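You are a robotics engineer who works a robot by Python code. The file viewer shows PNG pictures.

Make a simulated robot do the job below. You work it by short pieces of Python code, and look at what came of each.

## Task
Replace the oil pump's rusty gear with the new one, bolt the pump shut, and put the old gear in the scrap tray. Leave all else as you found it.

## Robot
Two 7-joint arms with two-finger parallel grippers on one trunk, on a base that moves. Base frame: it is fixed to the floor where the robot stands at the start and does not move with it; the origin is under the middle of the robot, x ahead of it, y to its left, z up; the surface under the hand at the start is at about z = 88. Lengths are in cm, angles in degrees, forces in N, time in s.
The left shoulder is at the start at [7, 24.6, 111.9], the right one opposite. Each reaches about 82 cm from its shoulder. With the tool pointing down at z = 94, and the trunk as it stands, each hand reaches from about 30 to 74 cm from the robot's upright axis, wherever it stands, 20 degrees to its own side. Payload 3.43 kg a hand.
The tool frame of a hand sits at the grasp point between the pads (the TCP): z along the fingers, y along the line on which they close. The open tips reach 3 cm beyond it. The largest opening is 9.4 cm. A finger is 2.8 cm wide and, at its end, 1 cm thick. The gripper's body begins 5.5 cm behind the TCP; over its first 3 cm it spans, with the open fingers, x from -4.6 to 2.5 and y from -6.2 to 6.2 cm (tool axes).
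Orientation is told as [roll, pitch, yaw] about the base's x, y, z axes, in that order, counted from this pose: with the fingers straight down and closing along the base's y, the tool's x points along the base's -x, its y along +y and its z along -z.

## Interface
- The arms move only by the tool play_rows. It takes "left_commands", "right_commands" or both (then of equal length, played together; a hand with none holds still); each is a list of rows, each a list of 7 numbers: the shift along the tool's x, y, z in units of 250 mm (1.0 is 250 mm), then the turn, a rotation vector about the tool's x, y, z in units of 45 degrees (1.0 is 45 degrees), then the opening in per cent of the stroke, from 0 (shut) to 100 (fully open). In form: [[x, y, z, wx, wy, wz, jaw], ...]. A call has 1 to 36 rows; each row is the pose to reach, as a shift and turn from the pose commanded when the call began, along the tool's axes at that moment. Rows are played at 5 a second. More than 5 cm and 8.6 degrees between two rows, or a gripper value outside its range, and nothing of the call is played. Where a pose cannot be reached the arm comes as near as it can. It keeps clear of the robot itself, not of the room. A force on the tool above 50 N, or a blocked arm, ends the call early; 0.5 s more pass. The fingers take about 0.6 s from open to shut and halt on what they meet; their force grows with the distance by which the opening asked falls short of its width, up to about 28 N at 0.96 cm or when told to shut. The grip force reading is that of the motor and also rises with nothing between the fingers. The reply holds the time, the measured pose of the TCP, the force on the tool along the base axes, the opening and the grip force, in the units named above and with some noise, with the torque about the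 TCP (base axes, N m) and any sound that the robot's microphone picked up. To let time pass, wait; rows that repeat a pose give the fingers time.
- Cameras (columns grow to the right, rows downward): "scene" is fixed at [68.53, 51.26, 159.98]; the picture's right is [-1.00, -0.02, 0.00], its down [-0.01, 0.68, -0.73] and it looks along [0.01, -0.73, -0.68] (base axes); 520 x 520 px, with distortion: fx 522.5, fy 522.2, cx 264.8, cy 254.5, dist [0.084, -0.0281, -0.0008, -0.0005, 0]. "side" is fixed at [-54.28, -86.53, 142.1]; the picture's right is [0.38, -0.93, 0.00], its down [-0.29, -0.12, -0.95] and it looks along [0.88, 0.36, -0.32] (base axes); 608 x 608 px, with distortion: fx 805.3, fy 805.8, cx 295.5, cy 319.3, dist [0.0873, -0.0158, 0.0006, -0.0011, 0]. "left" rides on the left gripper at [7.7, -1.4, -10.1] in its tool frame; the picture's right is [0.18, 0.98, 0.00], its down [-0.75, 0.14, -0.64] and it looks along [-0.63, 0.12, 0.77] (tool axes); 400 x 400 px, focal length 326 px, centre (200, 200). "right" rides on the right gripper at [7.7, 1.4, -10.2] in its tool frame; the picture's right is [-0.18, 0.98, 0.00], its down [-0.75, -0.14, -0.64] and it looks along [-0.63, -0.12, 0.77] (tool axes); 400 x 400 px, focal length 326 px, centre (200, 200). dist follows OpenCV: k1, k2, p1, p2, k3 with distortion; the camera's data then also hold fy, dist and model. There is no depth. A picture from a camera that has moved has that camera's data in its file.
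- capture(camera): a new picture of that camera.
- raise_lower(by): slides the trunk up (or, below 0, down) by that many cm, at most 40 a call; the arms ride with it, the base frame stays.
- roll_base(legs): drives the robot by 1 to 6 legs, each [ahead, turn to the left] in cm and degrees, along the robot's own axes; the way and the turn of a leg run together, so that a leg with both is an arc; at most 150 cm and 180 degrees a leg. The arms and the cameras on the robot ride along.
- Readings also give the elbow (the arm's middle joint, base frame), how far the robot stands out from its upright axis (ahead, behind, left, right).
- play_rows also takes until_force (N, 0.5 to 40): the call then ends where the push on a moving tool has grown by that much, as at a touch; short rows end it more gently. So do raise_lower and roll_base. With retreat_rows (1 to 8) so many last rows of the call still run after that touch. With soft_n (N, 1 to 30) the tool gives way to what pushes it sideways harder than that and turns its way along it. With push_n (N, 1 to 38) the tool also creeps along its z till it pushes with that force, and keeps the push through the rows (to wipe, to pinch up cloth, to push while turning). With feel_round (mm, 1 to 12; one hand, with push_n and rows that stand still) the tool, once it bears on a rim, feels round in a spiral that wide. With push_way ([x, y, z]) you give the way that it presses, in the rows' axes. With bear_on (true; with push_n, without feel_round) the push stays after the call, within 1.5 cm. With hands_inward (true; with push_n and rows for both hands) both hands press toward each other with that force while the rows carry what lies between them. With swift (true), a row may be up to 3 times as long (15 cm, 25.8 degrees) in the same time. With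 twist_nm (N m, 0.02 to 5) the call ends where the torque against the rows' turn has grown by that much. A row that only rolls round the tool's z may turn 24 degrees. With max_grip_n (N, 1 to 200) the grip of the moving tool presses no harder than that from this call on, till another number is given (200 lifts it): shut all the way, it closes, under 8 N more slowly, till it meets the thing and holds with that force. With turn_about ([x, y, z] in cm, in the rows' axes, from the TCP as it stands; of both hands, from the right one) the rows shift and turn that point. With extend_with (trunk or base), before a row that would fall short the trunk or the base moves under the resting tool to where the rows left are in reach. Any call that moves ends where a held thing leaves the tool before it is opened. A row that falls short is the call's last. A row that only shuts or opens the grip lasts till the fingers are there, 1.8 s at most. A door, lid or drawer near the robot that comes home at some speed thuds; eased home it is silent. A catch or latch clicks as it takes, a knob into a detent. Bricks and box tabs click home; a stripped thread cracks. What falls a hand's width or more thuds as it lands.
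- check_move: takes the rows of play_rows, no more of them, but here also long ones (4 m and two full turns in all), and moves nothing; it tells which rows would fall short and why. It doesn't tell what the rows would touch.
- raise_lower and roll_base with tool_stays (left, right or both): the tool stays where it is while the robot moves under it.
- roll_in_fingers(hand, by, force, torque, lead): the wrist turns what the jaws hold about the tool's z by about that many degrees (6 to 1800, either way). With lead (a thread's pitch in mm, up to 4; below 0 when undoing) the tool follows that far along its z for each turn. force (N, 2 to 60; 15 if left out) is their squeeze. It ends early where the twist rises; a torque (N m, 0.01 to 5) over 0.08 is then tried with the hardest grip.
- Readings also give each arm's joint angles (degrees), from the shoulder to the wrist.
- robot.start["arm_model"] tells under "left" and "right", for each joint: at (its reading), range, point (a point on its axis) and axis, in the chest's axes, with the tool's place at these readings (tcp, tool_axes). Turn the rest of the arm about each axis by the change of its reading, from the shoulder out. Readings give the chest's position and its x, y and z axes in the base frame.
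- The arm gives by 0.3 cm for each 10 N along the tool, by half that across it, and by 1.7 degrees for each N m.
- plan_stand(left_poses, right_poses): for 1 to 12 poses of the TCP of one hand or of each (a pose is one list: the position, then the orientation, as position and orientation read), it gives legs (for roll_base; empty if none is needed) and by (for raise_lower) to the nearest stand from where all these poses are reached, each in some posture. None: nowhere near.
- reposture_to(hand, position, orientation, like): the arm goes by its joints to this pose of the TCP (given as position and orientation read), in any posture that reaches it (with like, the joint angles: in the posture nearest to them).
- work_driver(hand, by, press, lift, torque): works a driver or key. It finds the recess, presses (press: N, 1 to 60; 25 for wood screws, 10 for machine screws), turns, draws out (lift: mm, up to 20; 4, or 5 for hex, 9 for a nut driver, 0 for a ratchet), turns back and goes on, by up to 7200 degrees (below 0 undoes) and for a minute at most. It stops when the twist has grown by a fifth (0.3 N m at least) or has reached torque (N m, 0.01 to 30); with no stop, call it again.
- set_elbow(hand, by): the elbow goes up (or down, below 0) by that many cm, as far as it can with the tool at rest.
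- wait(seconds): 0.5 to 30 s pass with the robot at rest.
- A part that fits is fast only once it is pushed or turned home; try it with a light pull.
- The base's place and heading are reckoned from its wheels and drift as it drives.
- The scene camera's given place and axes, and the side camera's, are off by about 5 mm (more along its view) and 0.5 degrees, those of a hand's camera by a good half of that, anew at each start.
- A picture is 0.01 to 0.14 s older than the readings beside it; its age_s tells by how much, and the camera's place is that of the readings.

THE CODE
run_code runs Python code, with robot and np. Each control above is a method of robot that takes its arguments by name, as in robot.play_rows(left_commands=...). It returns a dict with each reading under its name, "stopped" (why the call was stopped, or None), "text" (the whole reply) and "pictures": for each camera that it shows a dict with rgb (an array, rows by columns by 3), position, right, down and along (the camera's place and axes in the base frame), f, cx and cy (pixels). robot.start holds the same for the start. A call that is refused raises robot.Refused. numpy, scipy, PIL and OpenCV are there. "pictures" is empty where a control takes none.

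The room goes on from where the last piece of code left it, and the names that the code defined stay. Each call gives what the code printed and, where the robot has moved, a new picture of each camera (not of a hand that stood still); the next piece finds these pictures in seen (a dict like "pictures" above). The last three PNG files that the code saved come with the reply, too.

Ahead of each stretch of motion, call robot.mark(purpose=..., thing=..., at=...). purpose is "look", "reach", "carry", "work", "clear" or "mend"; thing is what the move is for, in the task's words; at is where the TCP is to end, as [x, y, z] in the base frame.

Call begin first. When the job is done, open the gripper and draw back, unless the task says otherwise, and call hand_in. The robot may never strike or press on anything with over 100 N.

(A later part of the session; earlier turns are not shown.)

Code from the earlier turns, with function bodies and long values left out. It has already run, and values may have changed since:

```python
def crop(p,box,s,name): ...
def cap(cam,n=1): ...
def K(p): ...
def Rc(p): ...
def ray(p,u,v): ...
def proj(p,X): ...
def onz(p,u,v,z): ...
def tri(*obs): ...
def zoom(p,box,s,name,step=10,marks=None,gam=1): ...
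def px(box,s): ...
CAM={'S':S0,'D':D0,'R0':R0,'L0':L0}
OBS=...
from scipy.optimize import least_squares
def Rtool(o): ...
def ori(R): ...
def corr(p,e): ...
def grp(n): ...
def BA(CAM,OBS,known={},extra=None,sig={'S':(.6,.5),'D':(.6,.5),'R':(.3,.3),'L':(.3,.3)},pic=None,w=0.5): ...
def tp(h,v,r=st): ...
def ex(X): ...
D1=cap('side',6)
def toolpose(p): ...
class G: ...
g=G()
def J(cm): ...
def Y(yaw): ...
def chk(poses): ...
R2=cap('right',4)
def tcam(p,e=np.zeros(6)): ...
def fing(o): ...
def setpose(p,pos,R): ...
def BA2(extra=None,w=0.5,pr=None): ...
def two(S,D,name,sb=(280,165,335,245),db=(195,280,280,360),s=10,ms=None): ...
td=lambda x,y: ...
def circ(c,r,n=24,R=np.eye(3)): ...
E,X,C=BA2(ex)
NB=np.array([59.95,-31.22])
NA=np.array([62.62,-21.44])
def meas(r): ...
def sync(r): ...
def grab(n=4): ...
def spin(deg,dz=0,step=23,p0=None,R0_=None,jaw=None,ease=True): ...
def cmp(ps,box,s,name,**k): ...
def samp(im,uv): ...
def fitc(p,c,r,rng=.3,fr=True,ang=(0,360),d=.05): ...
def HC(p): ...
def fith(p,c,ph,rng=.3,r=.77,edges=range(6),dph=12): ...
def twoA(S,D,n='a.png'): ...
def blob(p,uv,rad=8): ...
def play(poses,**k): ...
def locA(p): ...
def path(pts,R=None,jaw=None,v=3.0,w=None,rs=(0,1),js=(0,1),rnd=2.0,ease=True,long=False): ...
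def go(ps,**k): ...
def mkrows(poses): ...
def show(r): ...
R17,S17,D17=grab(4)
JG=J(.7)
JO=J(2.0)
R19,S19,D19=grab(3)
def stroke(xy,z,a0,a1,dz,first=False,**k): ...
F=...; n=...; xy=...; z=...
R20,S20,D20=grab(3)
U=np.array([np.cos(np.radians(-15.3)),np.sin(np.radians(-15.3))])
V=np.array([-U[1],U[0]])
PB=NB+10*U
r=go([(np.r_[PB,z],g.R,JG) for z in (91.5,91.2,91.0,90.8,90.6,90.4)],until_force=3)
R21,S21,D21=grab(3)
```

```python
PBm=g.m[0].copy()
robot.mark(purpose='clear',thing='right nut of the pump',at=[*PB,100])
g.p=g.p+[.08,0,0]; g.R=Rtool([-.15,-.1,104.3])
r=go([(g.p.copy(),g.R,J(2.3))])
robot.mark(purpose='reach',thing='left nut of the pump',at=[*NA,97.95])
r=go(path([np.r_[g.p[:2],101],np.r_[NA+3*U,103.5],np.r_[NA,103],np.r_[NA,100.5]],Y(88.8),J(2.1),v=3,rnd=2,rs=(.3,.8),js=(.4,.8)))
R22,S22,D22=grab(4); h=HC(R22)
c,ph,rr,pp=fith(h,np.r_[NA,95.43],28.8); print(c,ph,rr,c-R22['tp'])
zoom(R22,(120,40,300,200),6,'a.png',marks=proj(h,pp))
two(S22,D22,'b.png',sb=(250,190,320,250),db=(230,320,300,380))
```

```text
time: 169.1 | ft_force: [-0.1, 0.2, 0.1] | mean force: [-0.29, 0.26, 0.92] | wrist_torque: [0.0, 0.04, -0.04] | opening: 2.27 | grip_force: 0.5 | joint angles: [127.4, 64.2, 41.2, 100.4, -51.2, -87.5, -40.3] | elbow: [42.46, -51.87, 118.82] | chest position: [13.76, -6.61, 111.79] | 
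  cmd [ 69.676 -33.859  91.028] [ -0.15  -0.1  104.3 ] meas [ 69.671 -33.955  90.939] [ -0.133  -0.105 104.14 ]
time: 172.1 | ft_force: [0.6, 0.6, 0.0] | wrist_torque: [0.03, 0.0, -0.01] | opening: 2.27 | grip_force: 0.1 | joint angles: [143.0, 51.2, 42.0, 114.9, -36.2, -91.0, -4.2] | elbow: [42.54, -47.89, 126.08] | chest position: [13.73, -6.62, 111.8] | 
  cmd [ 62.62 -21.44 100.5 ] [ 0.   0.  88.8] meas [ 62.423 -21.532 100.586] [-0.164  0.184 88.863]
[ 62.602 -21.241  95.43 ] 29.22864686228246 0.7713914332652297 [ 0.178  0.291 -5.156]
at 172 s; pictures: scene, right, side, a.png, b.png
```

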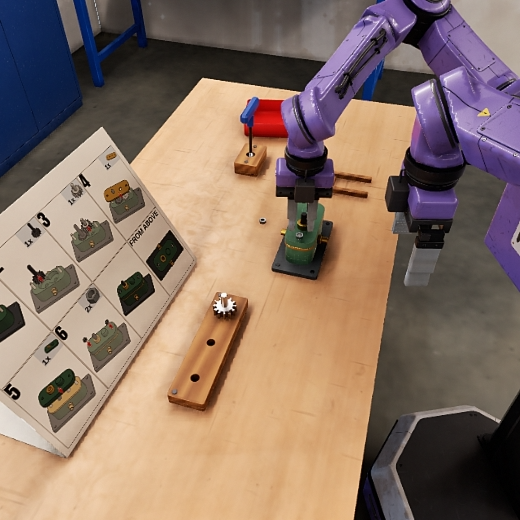

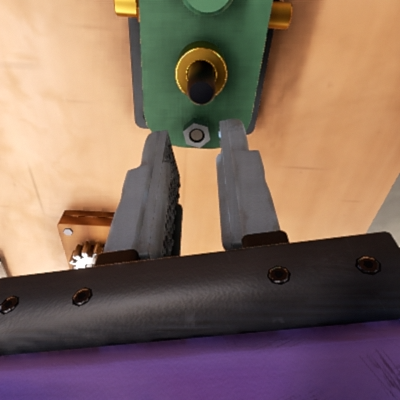

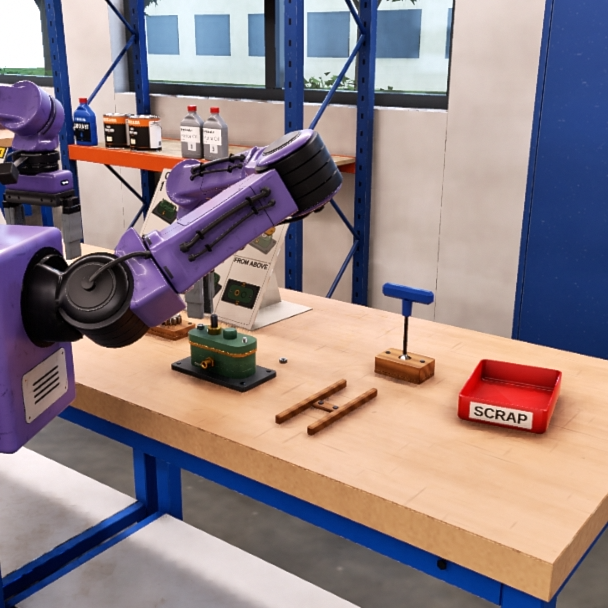

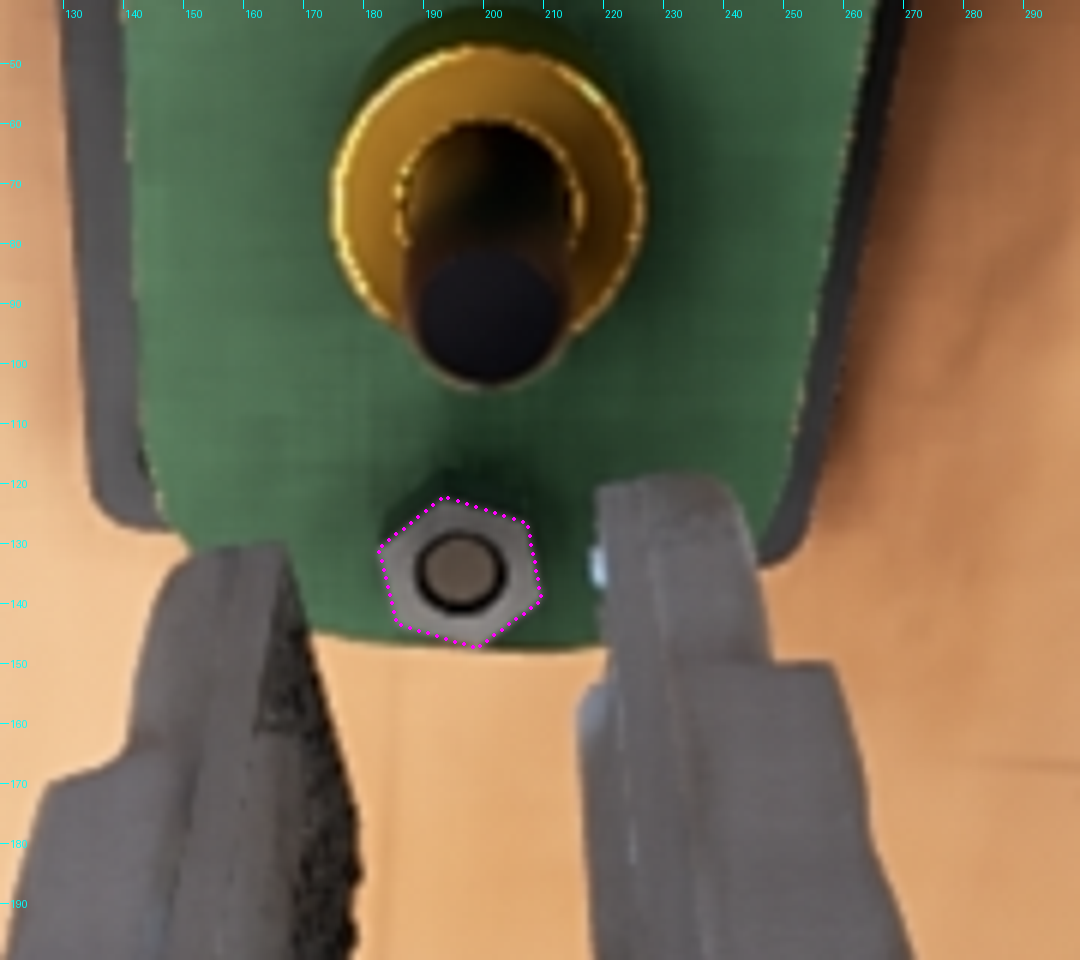

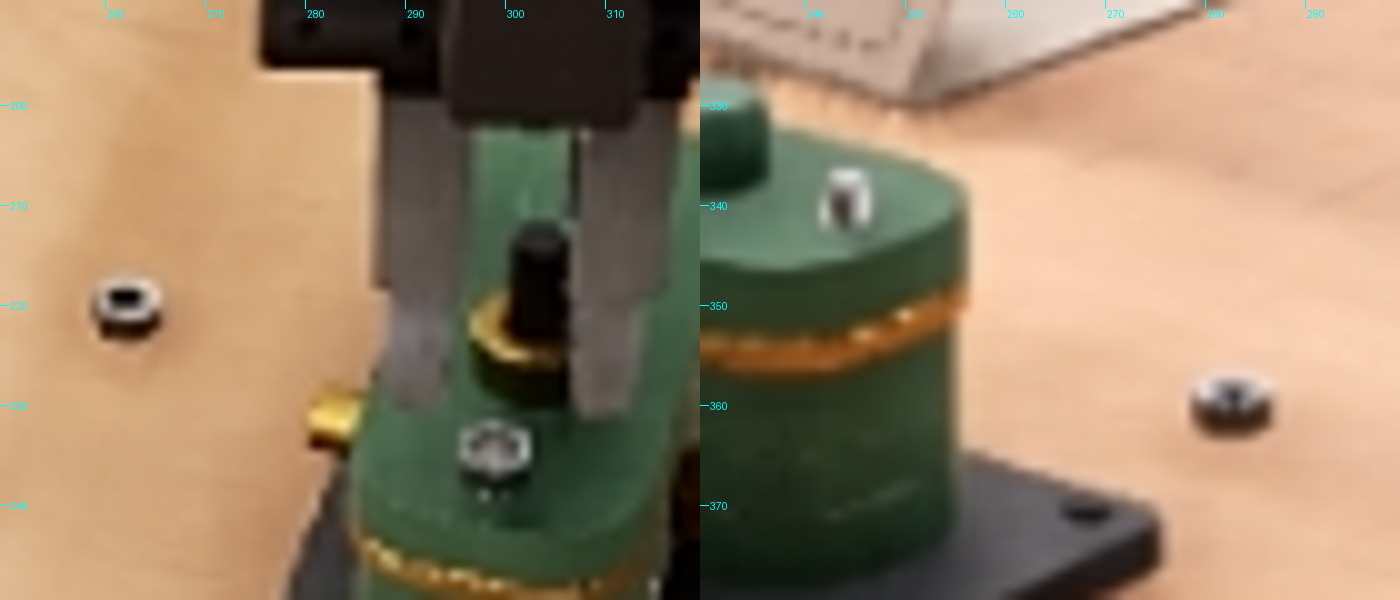

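```python
NA=np.array([62.6,-21.36]); g.p=np.r_[NA-[.15,.23],100.53]; g.R=Rtool([-.1,.12,88.8])
robot.mark(purpose='reach',thing='left nut of the pump',at=[*NA,97.95])
r=go(path([np.r_[NA,97.97]],Y(89.2),J(1.9),v=1.2),until_force=6); assert not r['stopped']
robot.mark(purpose='work',thing='left nut of the pump',at=[*NA,98.6])
xy=NA.copy(); z=97.97
r=play([(g.p.copy(),g.R,JG),(g.p.copy(),Y(104.5),JG)])
for n in range(1,21):
    dz=.03 if n<10 else .33
    r=stroke(xy,z,44.5,104.5,dz); F=np.array(r['right_ft_force'])
    if r['stopped'] or r['right_grip_force']<8 or (dz>.1 and F[2]>-2.5): break
    xy=xy+F[:2]*.006; z+=.021
print(n,xy,z)
R23,S23,D23=grab(3)
cmp([R20,R23],(140,100,260,220),6,'a.png',gam=.6)
twoA(S23,D23,'b.png')
```

```text
time: 173.8 | ft_force: [-0.6, -0.5, 0.4] | wrist_torque: [0.0, -0.01, 0.0] | opening: 1.95 | grip_force: 0.0 | joint angles: [139.8, 51.0, 41.4, 115.2, -40.1, -86.8, -5.7] | elbow: [43.38, -47.6, 125.57] | chest position: [13.77, -6.6, 111.8] | 
  cmd [ 62.6  -21.36  97.97] [ 0.   0.  89.2] meas [ 62.771 -21.291  97.96 ] [-0.112 -0.228 89.399]
time: 175.3 | ft_force: [-3.4, -2.6, -0.2] | wrist_torque: [0.0, 0.11, 0.01] | opening: 1.24 | grip_force: 15.4 | joint angles: [136.9, 52.6, 44.7, 115.1, -40.8, -89.4, -18.8] | elbow: [43.66, -48.05, 124.63] | chest position: [13.64, -6.72, 111.9] | 
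  cmd [ 62.6  -21.36  97.97] [  0.    0.  104.5] meas [ 62.56  -21.314  97.941] [  0.237  -0.317 104.422]
time: 178.3 | ft_force: [-2.4, -0.9, 0.5] | wrist_torque: [0.02, 0.1, 0.01] | opening: 1.24 | grip_force: 15.4 | joint angles: [137.6, 52.5, 44.2, 115.2, -40.5, -89.2, -19.4] | elbow: [43.68, -47.98, 124.55] | chest position: [13.75, -6.58, 111.77] | 
  cmd [ 62.6  -21.36  98.  ] [  0.    0.  104.5] meas [ 62.586 -21.342  97.953] [  0.015  -0.246 104.714]
time: 181.4 | ft_force: [-1.2, 0.1, -1.3] | wrist_torque: [0.04, 0.07, -0.01] | opening: 1.24 | grip_force: 15.5 | joint angles: [136.9, 52.9, 44.9, 115.2, -40.8, -89.7, -18.8] | elbow: [43.65, -48.04, 124.34] | chest position: [13.75, -6.62, 111.87] | 
  cmd [ 62.586 -21.365  98.021] [  0.    0.  104.5] meas [ 62.586 -21.329  97.943] [  0.202  -0.244 104.583]
time: 184.4 | ft_force: [-2.3, -3.9, 0.9] | wrist_torque: [-0.04, 0.01, 0.0] | opening: 1.24 | grip_force: 15.3 | joint angles: [137.1, 52.5, 44.9, 115.1, -40.7, -90.0, -18.5] | elbow: [43.47, -48.03, 124.27] | chest position: [13.73, -6.66, 111.8] | 
  cmd [ 62.578 -21.365  98.042] [  0.    0.  104.5] meas [ 62.629 -21.386  98.127] [  0.182   0.182 104.398]
time: 187.5 | ft_force: [-2.0, 0.4, 0.3] | wrist_torque: [0.07, -0.01, -0.02] | opening: 1.24 | grip_force: 15.4 | joint angles: [137.1, 52.7, 44.8, 115.0, -40.4, -89.9, -18.9] | elbow: [43.7, -48.13, 124.46] | chest position: [13.77, -6.63, 111.81] | 
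  cmd [ 62.565 -21.388  98.063] [  0.    0.  104.5] meas [ 62.645 -21.38   98.09 ] [  0.384  -0.195 104.535]
time: 190.7 | ft_force: [-3.3, 1.0, 0.1] | wrist_torque: [0.08, 0.04, -0.05] | opening: 1.24 | grip_force: 15.7 | joint angles: [136.1, 53.3, 46.2, 115.3, -41.0, -90.8, -18.1] | elbow: [43.59, -48.25, 123.91] | chest position: [13.78, -6.61, 111.83] | 
  cmd [ 62.553 -21.386  98.084] [  0.    0.  104.5] meas [ 62.594 -21.307  98.019] [  0.14   -0.032 104.75 ]
time: 194.0 | ft_force: [1.3, -2.7, 4.6] | wrist_torque: [-0.12, -0.01, 0.0] | opening: 1.24 | grip_force: 15.5 | joint angles: [136.1, 53.3, 46.4, 115.3, -41.1, -91.0, -17.7] | elbow: [43.59, -48.25, 123.91] | chest position: [13.76, -6.67, 111.79] | 
  cmd [ 62.533 -21.38   98.105] [  0.    0.  104.5] meas [ 62.635 -21.332  98.177] [ -0.051   0.07  104.606]
time: 198.5 | ft_force: [0.6, 1.2, -1.0] | wrist_torque: [0.02, -0.02, 0.05] | opening: 1.24 | grip_force: 15.4 | joint angles: [136.5, 53.2, 45.8, 115.4, -40.9, -90.6, -18.1] | elbow: [43.65, -48.4, 124.11] | chest position: [13.69, -6.58, 111.73] | 
  cmd [ 62.541 -21.396  98.126] [  0.    0.  104.5] meas [ 62.641 -21.26   98.136] [  0.18    0.014 104.689]
time: 201.6 | ft_force: [-0.9, -2.4, 0.8] | wrist_torque: [-0.15, 0.06, 0.0] | opening: 1.24 | grip_force: 15.6 | joint angles: [137.0, 53.1, 45.6, 115.1, -40.3, -90.7, -18.4] | elbow: [43.68, -48.29, 124.37] | chest position: [13.73, -6.71, 111.74] | 
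  cmd [ 62.544 -21.389  98.147] [  0.    0.  104.5] meas [ 62.558 -21.482  98.346] [  0.148  -0.219 104.684]
time: 204.6 | ft_force: [2.5, -2.2, -1.3] | wrist_torque: [-0.06, -0.02, -0.01] | opening: 1.24 | grip_force: 15.5 | joint angles: [136.0, 53.7, 46.7, 115.4, -41.1, -91.5, -17.4] | elbow: [43.42, -48.44, 124.2] | chest position: [13.78, -6.74, 111.81] | 
  cmd [ 62.539 -21.403  98.168] [  0.    0.  104.5] meas [ 62.586 -21.386  98.188] [  0.015   0.019 104.385]
time: 207.7 | ft_force: [-1.7, -1.6, -7.7] | wrist_torque: [-0.06, 0.03, -0.02] | opening: 1.24 | grip_force: 15.9 | joint angles: [136.4, 53.5, 46.3, 115.2, -40.5, -91.1, -18.2] | elbow: [44.01, -48.06, 124.09] | chest position: [13.77, -6.76, 111.85] | 
  cmd [ 62.554 -21.416  98.489] [  0.    0.  104.5] meas [ 62.609 -21.402  98.35 ] [  0.225  -0.28  104.705]
time: 211.6 | ft_force: [0.7, -3.2, -8.6] | wrist_torque: [-0.12, -0.05, -0.02] | opening: 1.24 | grip_force: 15.4 | joint angles: [136.9, 53.3, 46.0, 115.2, -40.1, -91.3, -18.3] | elbow: [43.65, -48.18, 124.34] | chest position: [13.85, -6.8, 111.79] | 
  cmd [ 62.544 -21.426  98.51 ] [  0.    0.  104.5] meas [ 62.609 -21.459  98.402] [  0.288  -0.161 104.861]
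time: 215.7 | ft_force: [-1.3, 0.8, -7.8] | wrist_torque: [0.01, 0.03, -0.05] | opening: 1.24 | grip_force: 14.8 | joint angles: [137.5, 53.1, 45.0, 115.2, -40.1, -90.4, -18.9] | elbow: [43.7, -48.46, 124.25] | chest position: [13.88, -6.64, 111.77] | 
  cmd [ 62.548 -21.445  98.531] [  0.    0.  104.5] meas [ 62.637 -21.4    98.281] [  0.204  -0.46  104.525]
time: 219.1 | ft_force: [0.8, 0.3, -7.9] | wrist_torque: [-0.02, -0.04, 0.03] | opening: 1.24 | grip_force: 15.5 | joint angles: [137.6, 53.1, 45.1, 115.3, -40.1, -90.6, -18.7] | elbow: [43.72, -48.2, 124.3] | chest position: [13.92, -6.63, 111.75] | 
  cmd [ 62.54  -21.44   98.552] [  0.    0.  104.5] meas [ 62.622 -21.427  98.286] [  0.196  -0.193 104.684]
time: 222.7 | ft_force: [0.7, -1.8, -9.8] | wrist_torque: [-0.05, -0.05, -0.02] | opening: 1.24 | grip_force: 15.9 | joint angles: [137.8, 52.8, 45.0, 115.4, -40.1, -90.5, -18.5] | elbow: [43.31, -48.3, 124.2] | chest position: [13.89, -6.69, 111.62] | 
  cmd [ 62.545 -21.439  98.573] [  0.    0.  104.5] meas [ 62.577 -21.332  98.395] [  0.129  -0.146 104.633]
time: 227.0 | ft_force: [0.1, -0.9, 0.2] | wrist_torque: [-0.02, 0.01, 0.0] | opening: 1.24 | grip_force: 15.1 | joint angles: [138.6, 52.5, 44.1, 115.2, -39.7, -90.1, -19.2] | elbow: [43.45, -48.31, 125.16] | chest position: [13.76, -6.59, 111.77] | 
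  cmd [ 62.549 -21.449  98.594] [  0.    0.  104.5] meas [ 62.545 -21.381  98.746] [  0.066  -0.142 104.648]
15 [ 62.549 -21.449] 98.26400000000001
at 227 s; pictures: scene, right, side, a.png, b.png
```

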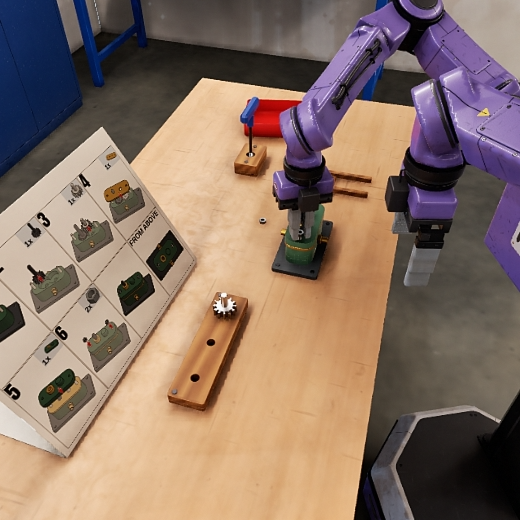

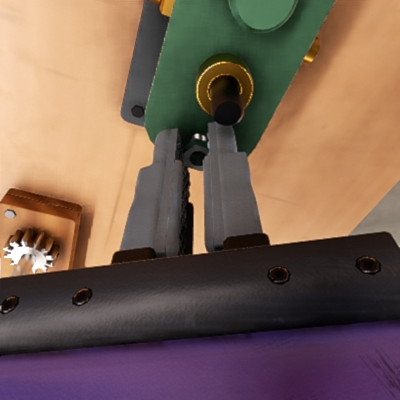

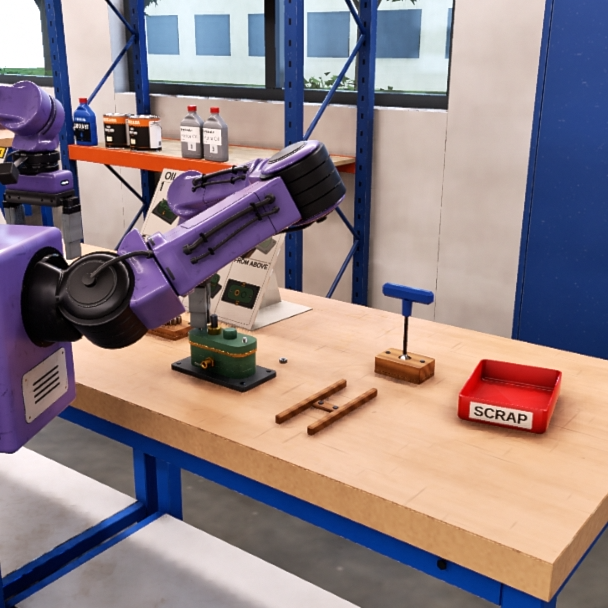

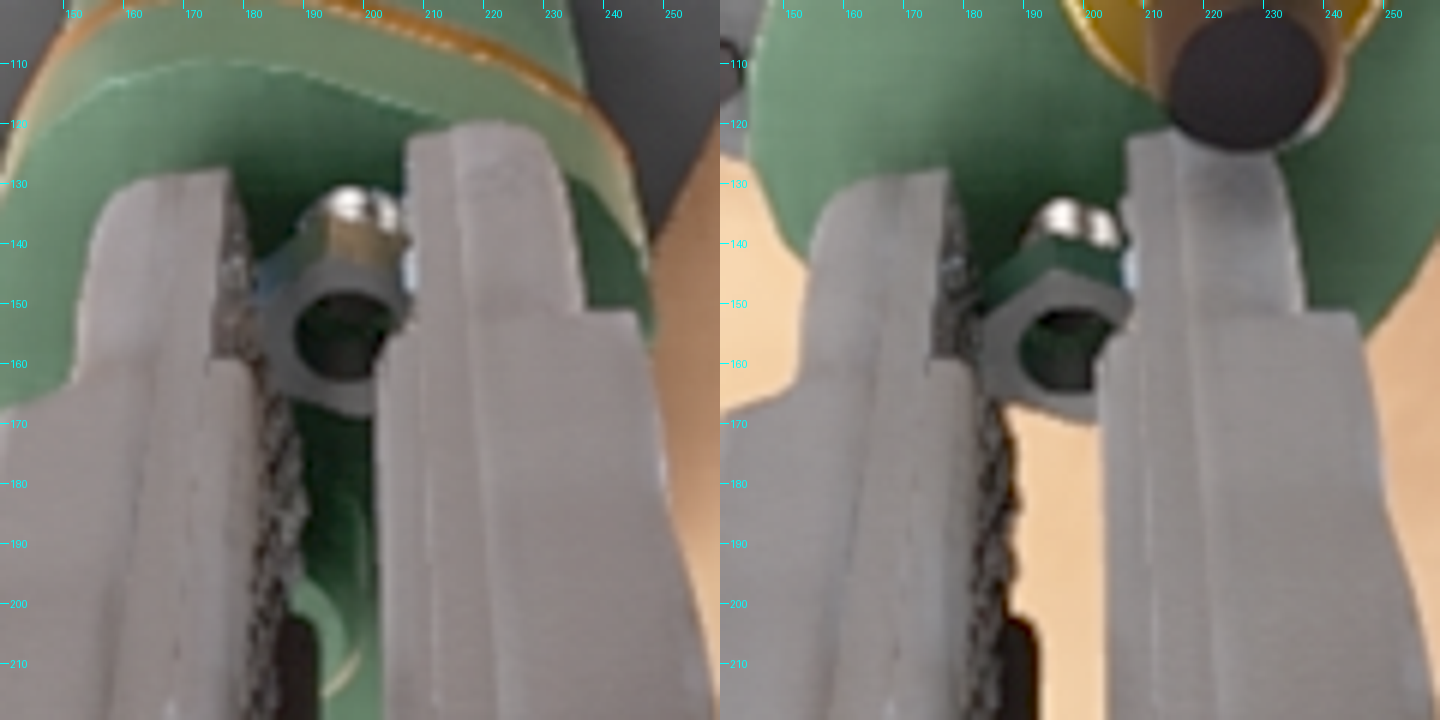

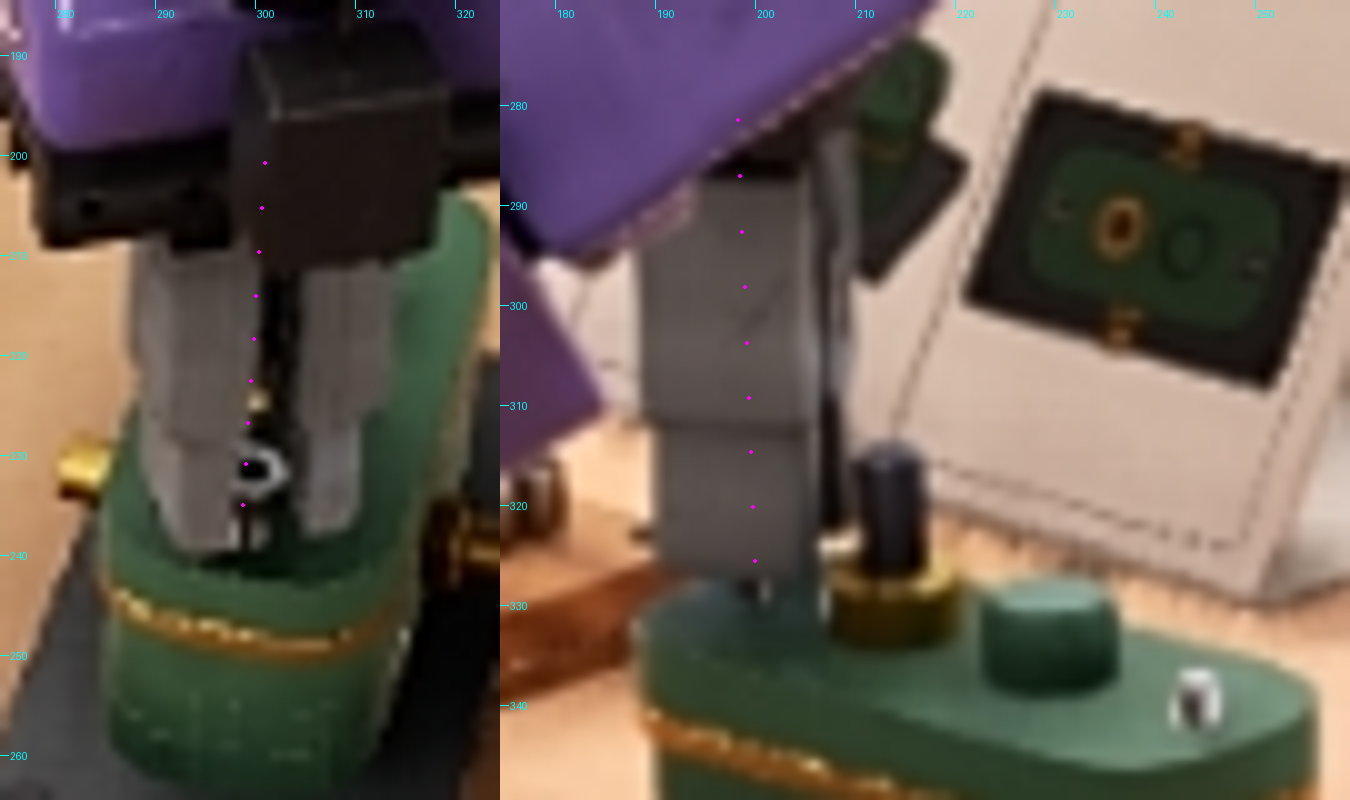

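```python
NB=np.array([59.92,-31.18]); NA=np.array([62.60,-21.38]); PC=(NA+NB)/2
PA=NA+10*U-4.5*V
robot.mark(purpose='carry',thing='left nut of the pump',at=[*PA,91])
r=go(path([np.r_[g.p[:2],102],np.r_[PA,100.5],np.r_[PA,91.8]],Y(104.5),v=2.5,rnd=2.5))
r=go([(np.r_[PA,z],g.R,JG) for z in (91.4,91.15,90.95,90.75,90.55)],until_force=3)
PAm=g.m[0].copy()
robot.mark(purpose='clear',thing='left nut of the pump',at=[*PA,100])
r=go([(g.p.copy(),g.R,J(2.3))])
robot.mark(purpose='reach',thing='pump cover',at=[*PC,96.7])
r=go(path([np.r_[g.p[:2],102],np.r_[PC+3*U,104],np.r_[PC,103.5],np.r_[PC,100.5]],Y(74.7),J(7.4),v=3,rnd=2,rs=(.3,.8),js=(.2,.6)))
R24,S24,D24=grab(4); h=HC(R24)
def W(a,b,z): return np.r_[PC+a*U+b*V,z]
def rrect(w,l,rad,z,c=None):
    o=[]
    for sx,sy,a0 in ((1,1,0),(-1,1,90),(-1,-1,180),(1,-1,270)):
        for a in np.radians(np.linspace(a0,a0+90,5)): o.append(W(sx*(w-rad)+rad*np.cos(a),sy*(l-rad)+rad*np.sin(a),z))
    o+=[W(s*w,b,z) for s in (1,-1) for b in np.linspace(-4,4,9)]
    return np.array(o)+(0 if c is None else np.r_[np.array(c)[:2]-PC,0])
zoom(R24,(80,0,330,250),5,'a.png',marks=proj(h,list(rrect(2.9,6.3,1.8,94.75))+[np.r_[NB,95.25],np.r_[NA,95.25]]))
zoom(D1,(180,305,270,385),12,'b.png',marks=proj(C['D'],[W(-2.9,b,z) for b in (-4,0,4) for z in (94.75,93.5,93,92,88.75)]))
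```

```text
time: 229.6 | ft_force: [-0.6, 0.9, 0.7] | wrist_torque: [-0.01, 0.0, 0.02] | opening: 1.24 | grip_force: 15.5 | joint angles: [124.8, 54.1, 43.6, 97.6, -47.1, -84.9, -36.9] | elbow: [45.78, -47.99, 120.63] | chest position: [13.77, -6.59, 111.76] | 
  cmd [ 71.058 -28.359  91.8  ] [  0.    0.  104.5] meas [ 70.928 -28.358  91.97 ] [  0.077  -0.082 104.535]
time: 231.2 | ft_force: [0.7, 0.0, 0.2] | wrist_torque: [0.01, 0.01, 0.0] | opening: 1.24 | grip_force: 15.1 | joint angles: [123.6, 53.7, 43.4, 97.1, -48.0, -83.4, -37.6] | elbow: [45.84, -48.12, 120.59] | chest position: [13.75, -6.58, 111.76] | stopped in row 5 (right hand): the force on the tool changed by as much as was asked; the commanded pose now lies on the row's line, as far along as the tool got | 
  cmd [ 71.058 -28.359  91.051] [  0.    0.  104.5] meas [ 71.007 -28.226  91.051] [  0.077  -0.145 104.617]
time: 231.8 | ft_force: [0.6, -0.1, 1.0] | mean force: [0.12, -0.05, 0.44] | wrist_torque: [0.03, 0.0, 0.0] | opening: 2.25 | grip_force: 0.0 | joint angles: [123.6, 53.7, 43.4, 97.1, -48.0, -83.4, -37.6] | elbow: [45.84, -48.12, 120.59] | chest position: [13.76, -6.58, 111.76] | 
  cmd [ 71.058 -28.359  91.051] [  0.    0.  104.5] meas [ 71.018 -28.236  91.056] [  0.074  -0.142 104.616]
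time: 234.3 | ft_force: [-0.8, 0.6, 0.1] | wrist_torque: [-0.02, 0.01, -0.03] | opening: 7.4 | grip_force: 0.1 | joint angles: [152.0, 59.3, 33.2, 119.0, -37.3, -93.7, 6.6] | elbow: [39.11, -51.13, 125.05] | chest position: [13.88, -6.69, 111.79] | 
  cmd [ 61.26 -26.28 100.5 ] [ 0.   0.  74.7] meas [ 61.346 -26.241 100.488] [ 0.121 -0.223 74.695]
at 234 s; pictures: scene, right, side, a.png, b.png
```

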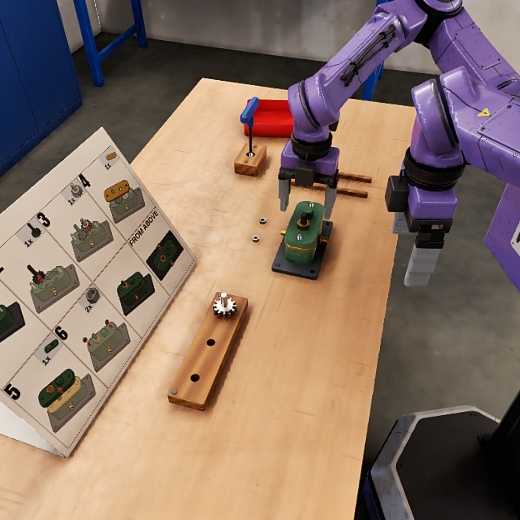

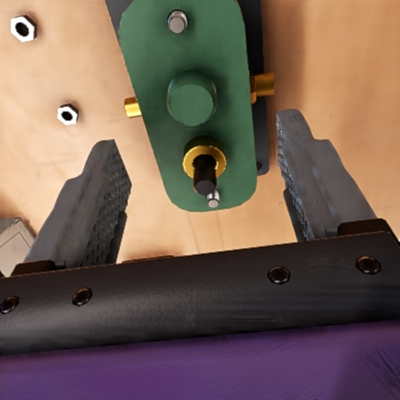

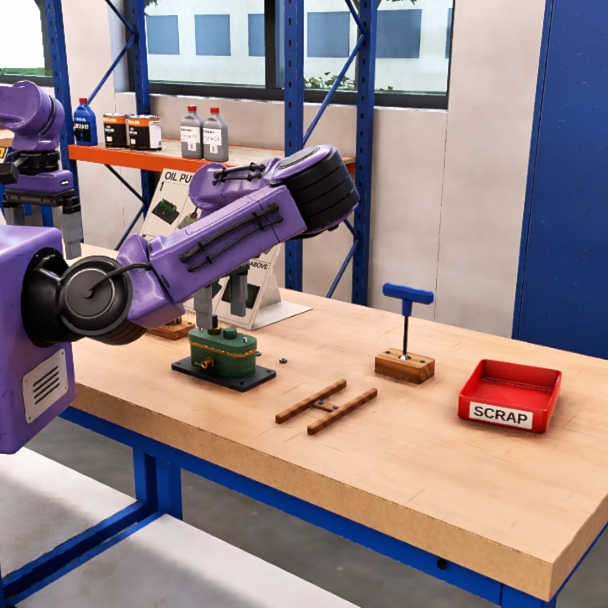

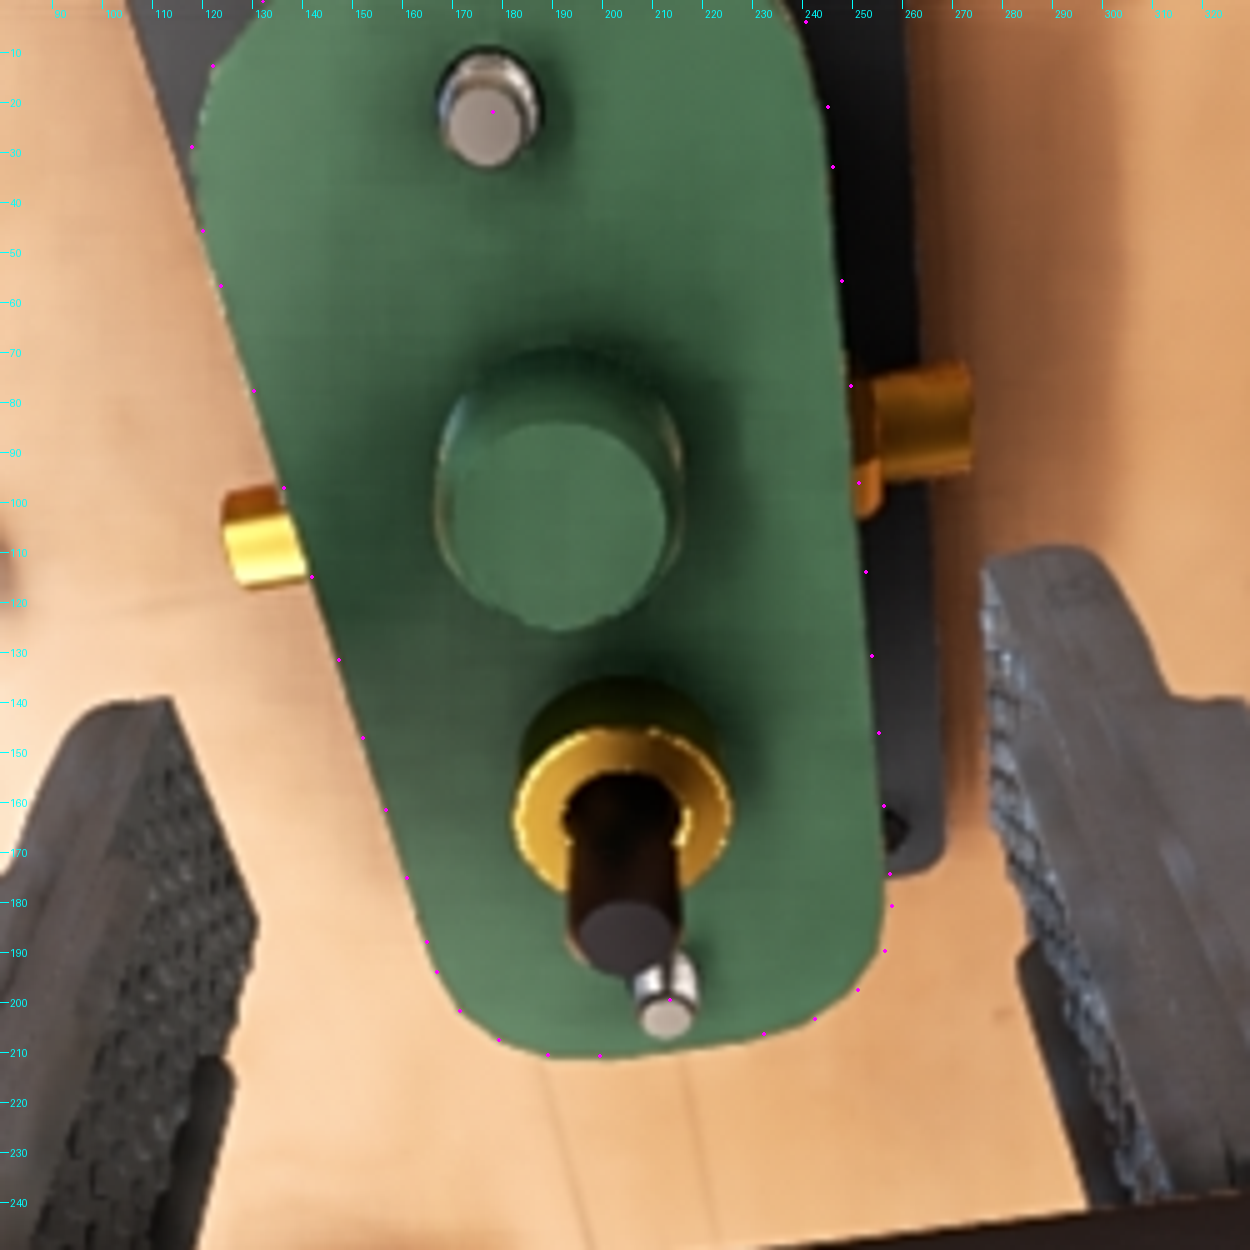

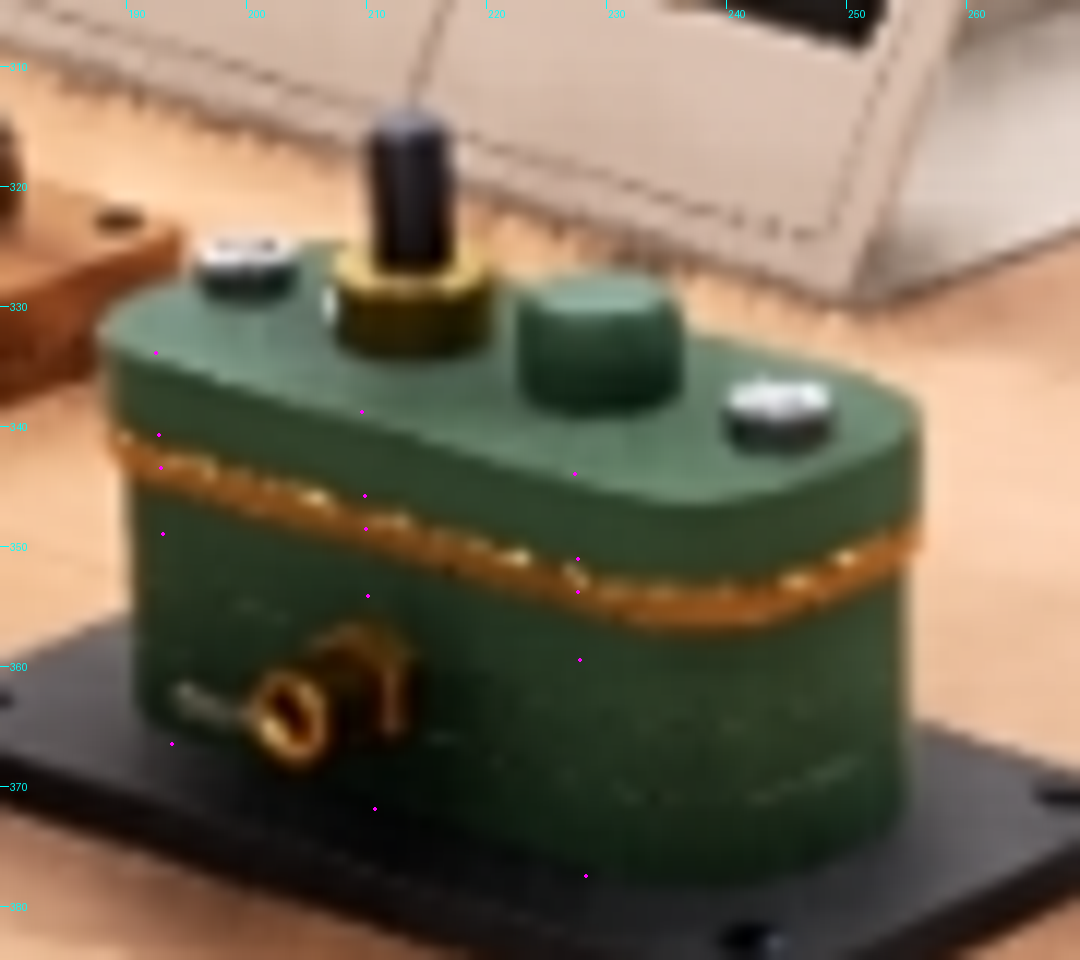

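```python
r24=px((80,0),5); CAM['R24']=R24; OBS['nutB']['R24']=r24(484,125); OBS['nutA']['R24']=r24(666,1017); OBS['boss']['R24']=r24(558,525); OBS['shaft']['R24']=r24(626,938)
for n,q in (('bnB',PBm),('bnA',PAm)):
    c=fith(h,np.r_[q[:2],88.55],44.5)[0]; OBS[n]={'R24':tuple(proj(h,c)[0])}; print(n,c,q)
OBS['bnB']['S']=px((250,190),10)(126,299); OBS['bnB']['D']=px((230,320),10)(1231-700,390)
h17=HC(R17); CAM['R17']=R17
for k in ('p_farB','p_nearB','p_nearA'): OBS[k]['R17']=tuple(proj(h17,fitc(h17,X[k],.42)[0])[0])
def ex2(X): return ex(X)+[(X['p_farA'][2]-X['p_farB'][2])/.03]+list((X['nutB'][:2]-NB)/.04)+list((X['nutA'][:2]-NA)/.04)+[(X['bnA'][2]-X['bnB'][2])/.02 if 'bnA' in X else 0]
E,X,C=BA2(ex2); TC=tcam(R2,E['R'])
g.p=np.r_[PC+[.04,-.04],100.47]; g.R=Rtool([.08,-.15,74.7])
robot.mark(purpose='reach',thing='pump cover',at=[*PC,96.7])
r=go(path([np.r_[PC,96.7]],Y(74.7),J(6.8),v=1.5),until_force=6)
R25,S25,D25=grab(3)
zoom(D25,(180,305,270,385),12,'b.png')
zoom(R25,(80,0,330,250),4,'a.png',marks=proj(HC(R25),list(rrect(2.9,6.3,1.8,94.8))+[X['nutB'],X['nutA']]))
```

```text
bnB [ 69.765 -33.928  88.55 ] [ 69.704 -33.842  91.028]
bnA [ 71.107 -28.183  88.55 ] [ 71.007 -28.226  91.051]
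nutA [ 62.62  -21.375  95.368] sd [0.03  0.032 0.102] {'S': 0.1, 'D': 0.4, 'R12': 0.1, 'R24': 0.4}
nutB [ 59.933 -31.21   95.342] sd [0.028 0.031 0.104] {'S': 0.2, 'D': 0.3, 'R1': 0.2, 'R24': 0.1}
shaft [ 61.75  -24.546  97.95 ] sd [0.044 0.063 0.115] {'S': 0.4, 'D': 0.4, 'R24': 0.0}
boss [ 60.81  -28.028  96.145] sd [0.032 0.037 0.102] {'S': 0.1, 'D': 0.1, 'R1': 0.2, 'R6': 0.1, 'R24': 0.1}
p_nearA [ 59.951 -18.283  88.935] sd [0.058 0.072 0.105] {'S': 0.6, 'D': 0.4, 'L0': 0.2, 'R17': 0.1}
p_nearB [ 56.051 -32.535  88.934] sd [0.039 0.041 0.106] {'S': 0.4, 'D': 0.3, 'R4': 0.0, 'R5': 0.0, 'R12': 0.2, 'R17': 0.2}
p_farB [ 62.615 -34.332  88.935] sd [0.035 0.038 0.106] {'D': 0.1, 'R0': 0.4, 'R1': 0.1, 'R2': 0.3, 'R4': 0.2, 'R5': 0.1, 'R6': 0.4, 'R17': 0.1}
rack1 [ 54.628 -46.875  88.551] sd [0.063 0.069 0.124] {'S': 0.2, 'D': 0.5, 'R0': 0.4, 'R6': 0.3}
rack2 [ 53.901 -49.592  88.539] sd [0.066 0.072 0.124] {'S': 0.4, 'D': 0.2, 'R0': 0.2, 'R6': 0.2}
blk1 [ 73.876 -52.178  90.897] sd [0.094 0.076 0.149] {'S': 0.1, 'D': 0.1, 'R1': 0.1}
blk2 [ 72.085 -58.701  90.904] sd [0.059 0.06  0.137] {'S': 0.2, 'D': 0.2, 'R1': 0.2, 'R2': 0.2, 'R3': 0.1}
blkhole [ 73.005 -55.428  90.76 ] sd [0.135 0.109 0.152] {'S': 0.1, 'D': 0.1}
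hole1 [77.449 -0.867 89.852] sd [0.132 0.124 0.164] {'S': 0.1, 'D': 0.3, 'L0': 0.3}
hole2 [79.274  5.898 89.85 ] sd [0.149 0.143 0.165] {'S': 0.0, 'D': 0.1}
bs1 [82.019  8.436 90.051] sd [0.163 0.153 0.199] {'S': 0.2, 'D': 0.2}
bs2 [ 76.715 -11.163  89.993] sd [0.116 0.105 0.151] {'S': 0.1, 'D': 0.1, 'L0': 0.1}
geartop [75.658 -7.599 94.003] sd [0.12  0.124 0.154] {'S': 0.2, 'D': 0.2}
r1near [ 46.536 -43.05   88.993] sd [0.083 0.087 0.117] {'S': 0.3, 'D': 0.5, 'R0': 0.4}
r2near [ 44.919 -48.764  88.985] sd [0.087 0.091 0.14 ] {'S': 0.3, 'D': 0.2, 'R0': 0.1}
r1far [ 63.657 -47.704  88.983] sd [0.047 0.054 0.112] {'S': 0.1, 'D': 0.4, 'R0': 0.2, 'R1': 0.4, 'R2': 0.6, 'R6': 0.4}
r2far [ 62.089 -53.472  89.041] sd [0.052 0.057 0.117] {'S': 0.1, 'D': 0.2, 'R0': 0.2, 'R1': 0.4, 'R2': 0.2, 'R6': 0.4}
p_farA [ 66.504 -20.064  88.932] sd [0.06  0.061 0.11 ] {'S': 0.2, 'R12': 0.1}
bnB [ 69.703 -34.     88.454] sd [0.072 0.052 0.135] {'R24': 0.0, 'S': 0.1, 'D': 0.1}
R [-0.    -0.091 -0.501 -0.011 -0.267  0.132] [0.035 0.049 0.095 0.136 0.108 0.102] m [-0.271  0.023  0.35  -0.045  0.012  0.067]
R6 [ 0.032  0.019  0.091 -0.019 -0.015  0.085]
R12 [-0.06   0.034 -0.005  0.015  0.04  -0.011]
R24 [-0.061 -0.051 -0.075 -0.022  0.017 -0.008]
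R17 [ 0.047  0.039 -0.003  0.015 -0.016 -0.01 ]
time: 236.3 | ft_force: [0.0, 0.5, 0.5] | wrist_torque: [-0.01, 0.01, 0.02] | opening: 6.8 | grip_force: 0.1 | joint angles: [147.6, 59.4, 31.8, 120.4, -43.8, -87.5, 5.6] | elbow: [40.31, -51.23, 124.12] | chest position: [13.89, -6.69, 111.79] | 
  cmd [ 61.26 -26.28  96.7 ] [ 0.   0.  74.7] meas [ 61.163 -26.252  96.626] [ 0.169 -0.114 74.73 ]
at 236 s; pictures: scene, right, side, b.png, a.png
```

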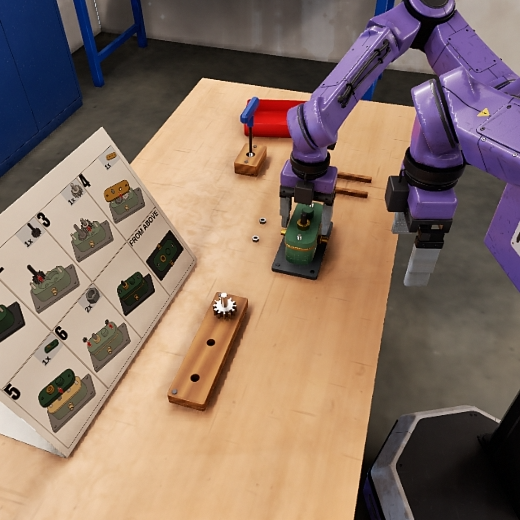

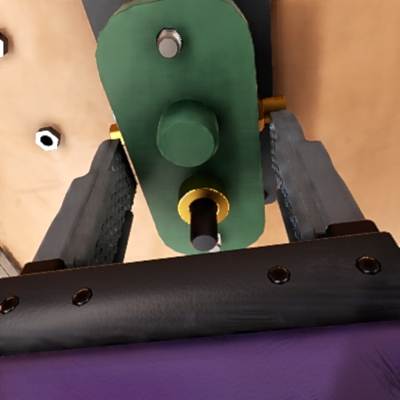

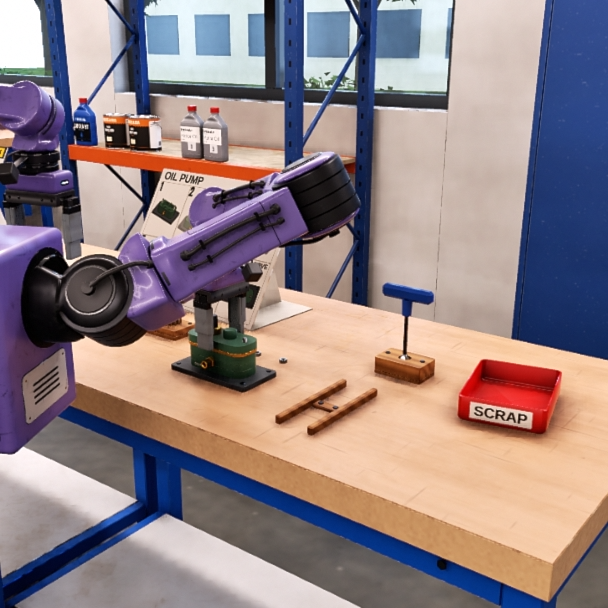

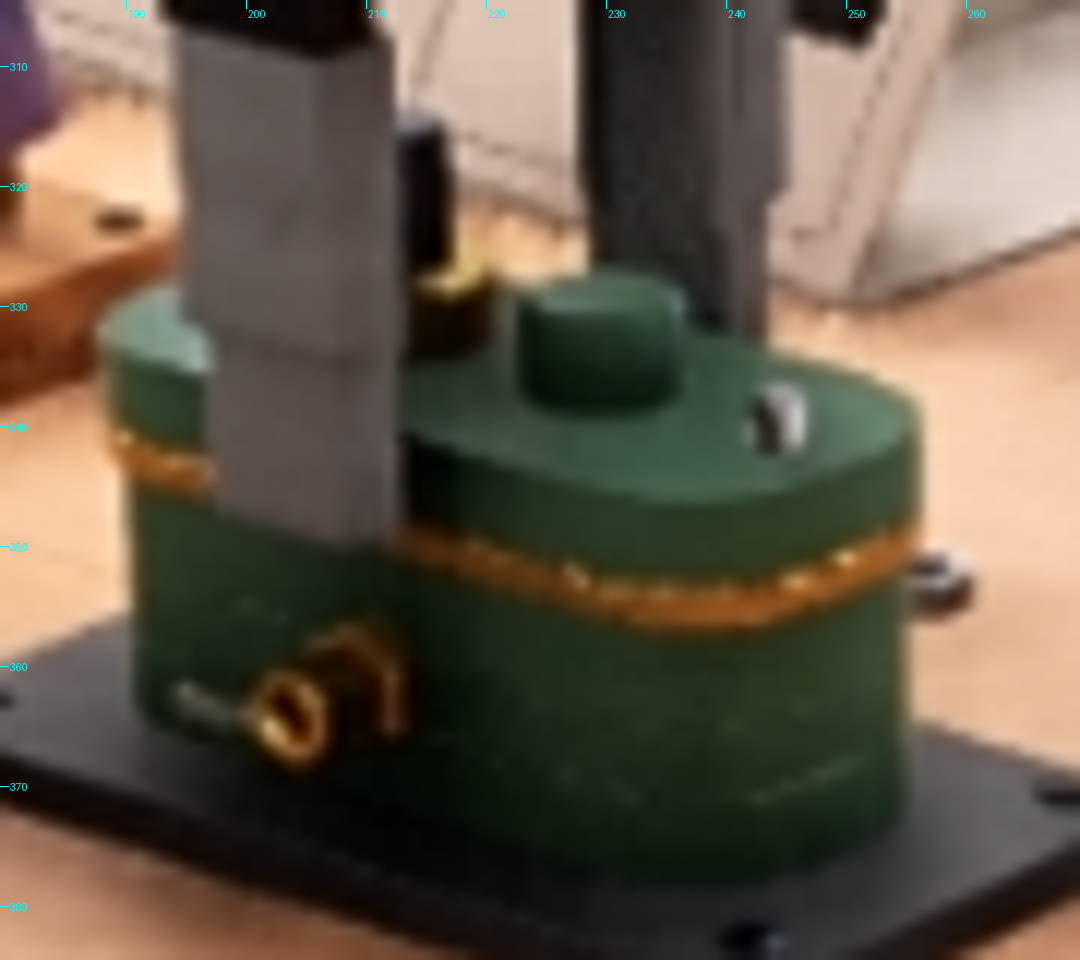

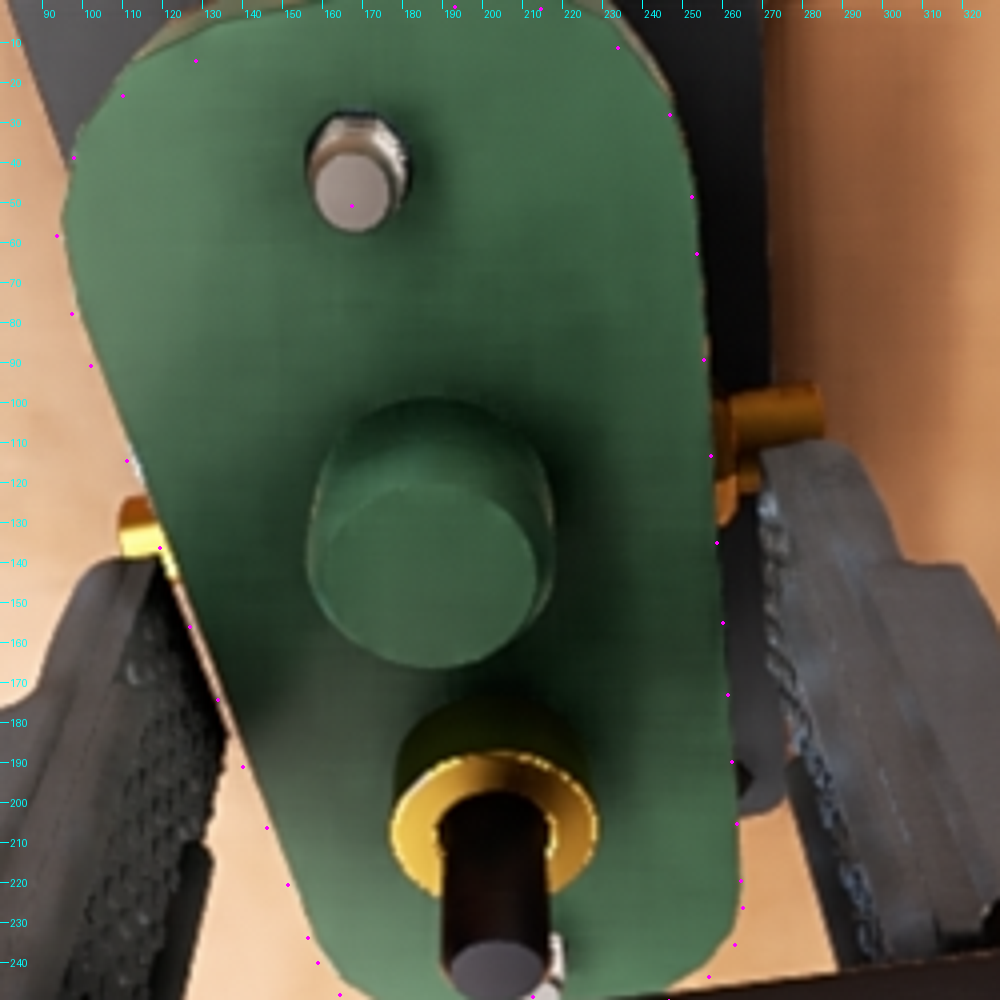

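```python
def locate(p,items,verbose=True):
    # items: (true xyz, radius); solve the TCP's translation from circles seen in a hand picture
    h=HC(p); uv=np.array([proj(h,fitc(h,c,r_,**(k[0] if k else {}))[0])[0] for c,r_,*k in items]); Xs=np.array([i[0] for i in items])
    s=least_squares(lambda d:np.r_[((proj(h,Xs-d)-uv)/.4).ravel(),d/np.array([.15,.15,.08])],np.zeros(3))
    if verbose: print('locate',p['tp']+s.x,'d',s.x,'res',s.fun[:-3]*.4)
    return p['tp']+s.x
q=locate(R25,[(X['nutB'],.34),(X['boss'],1.03),(X['shaft'],.5),(np.r_[71.05,-28.24,88.5],.38)])
zoom(D25,(180,325,240,365),18,'b.png',marks=proj(C['D'],[W(-2.9,b,z) for b in (-4,-3,3,4) for z in (94.85,93.4,93)]+[q+R25['tR']@[x,4.4,3] for x in (-1,0,1)]+[q+R25['tR']@[x,3.4,3] for x in (1.35,)]))
```

```text
locate [ 61.259 -26.107  96.529] d [ 0.096  0.145 -0.097] res [-0.536  0.44   0.85  -0.494  0.012 -0.359 -0.439  0.515]
at 236 s; pictures: b.png
```

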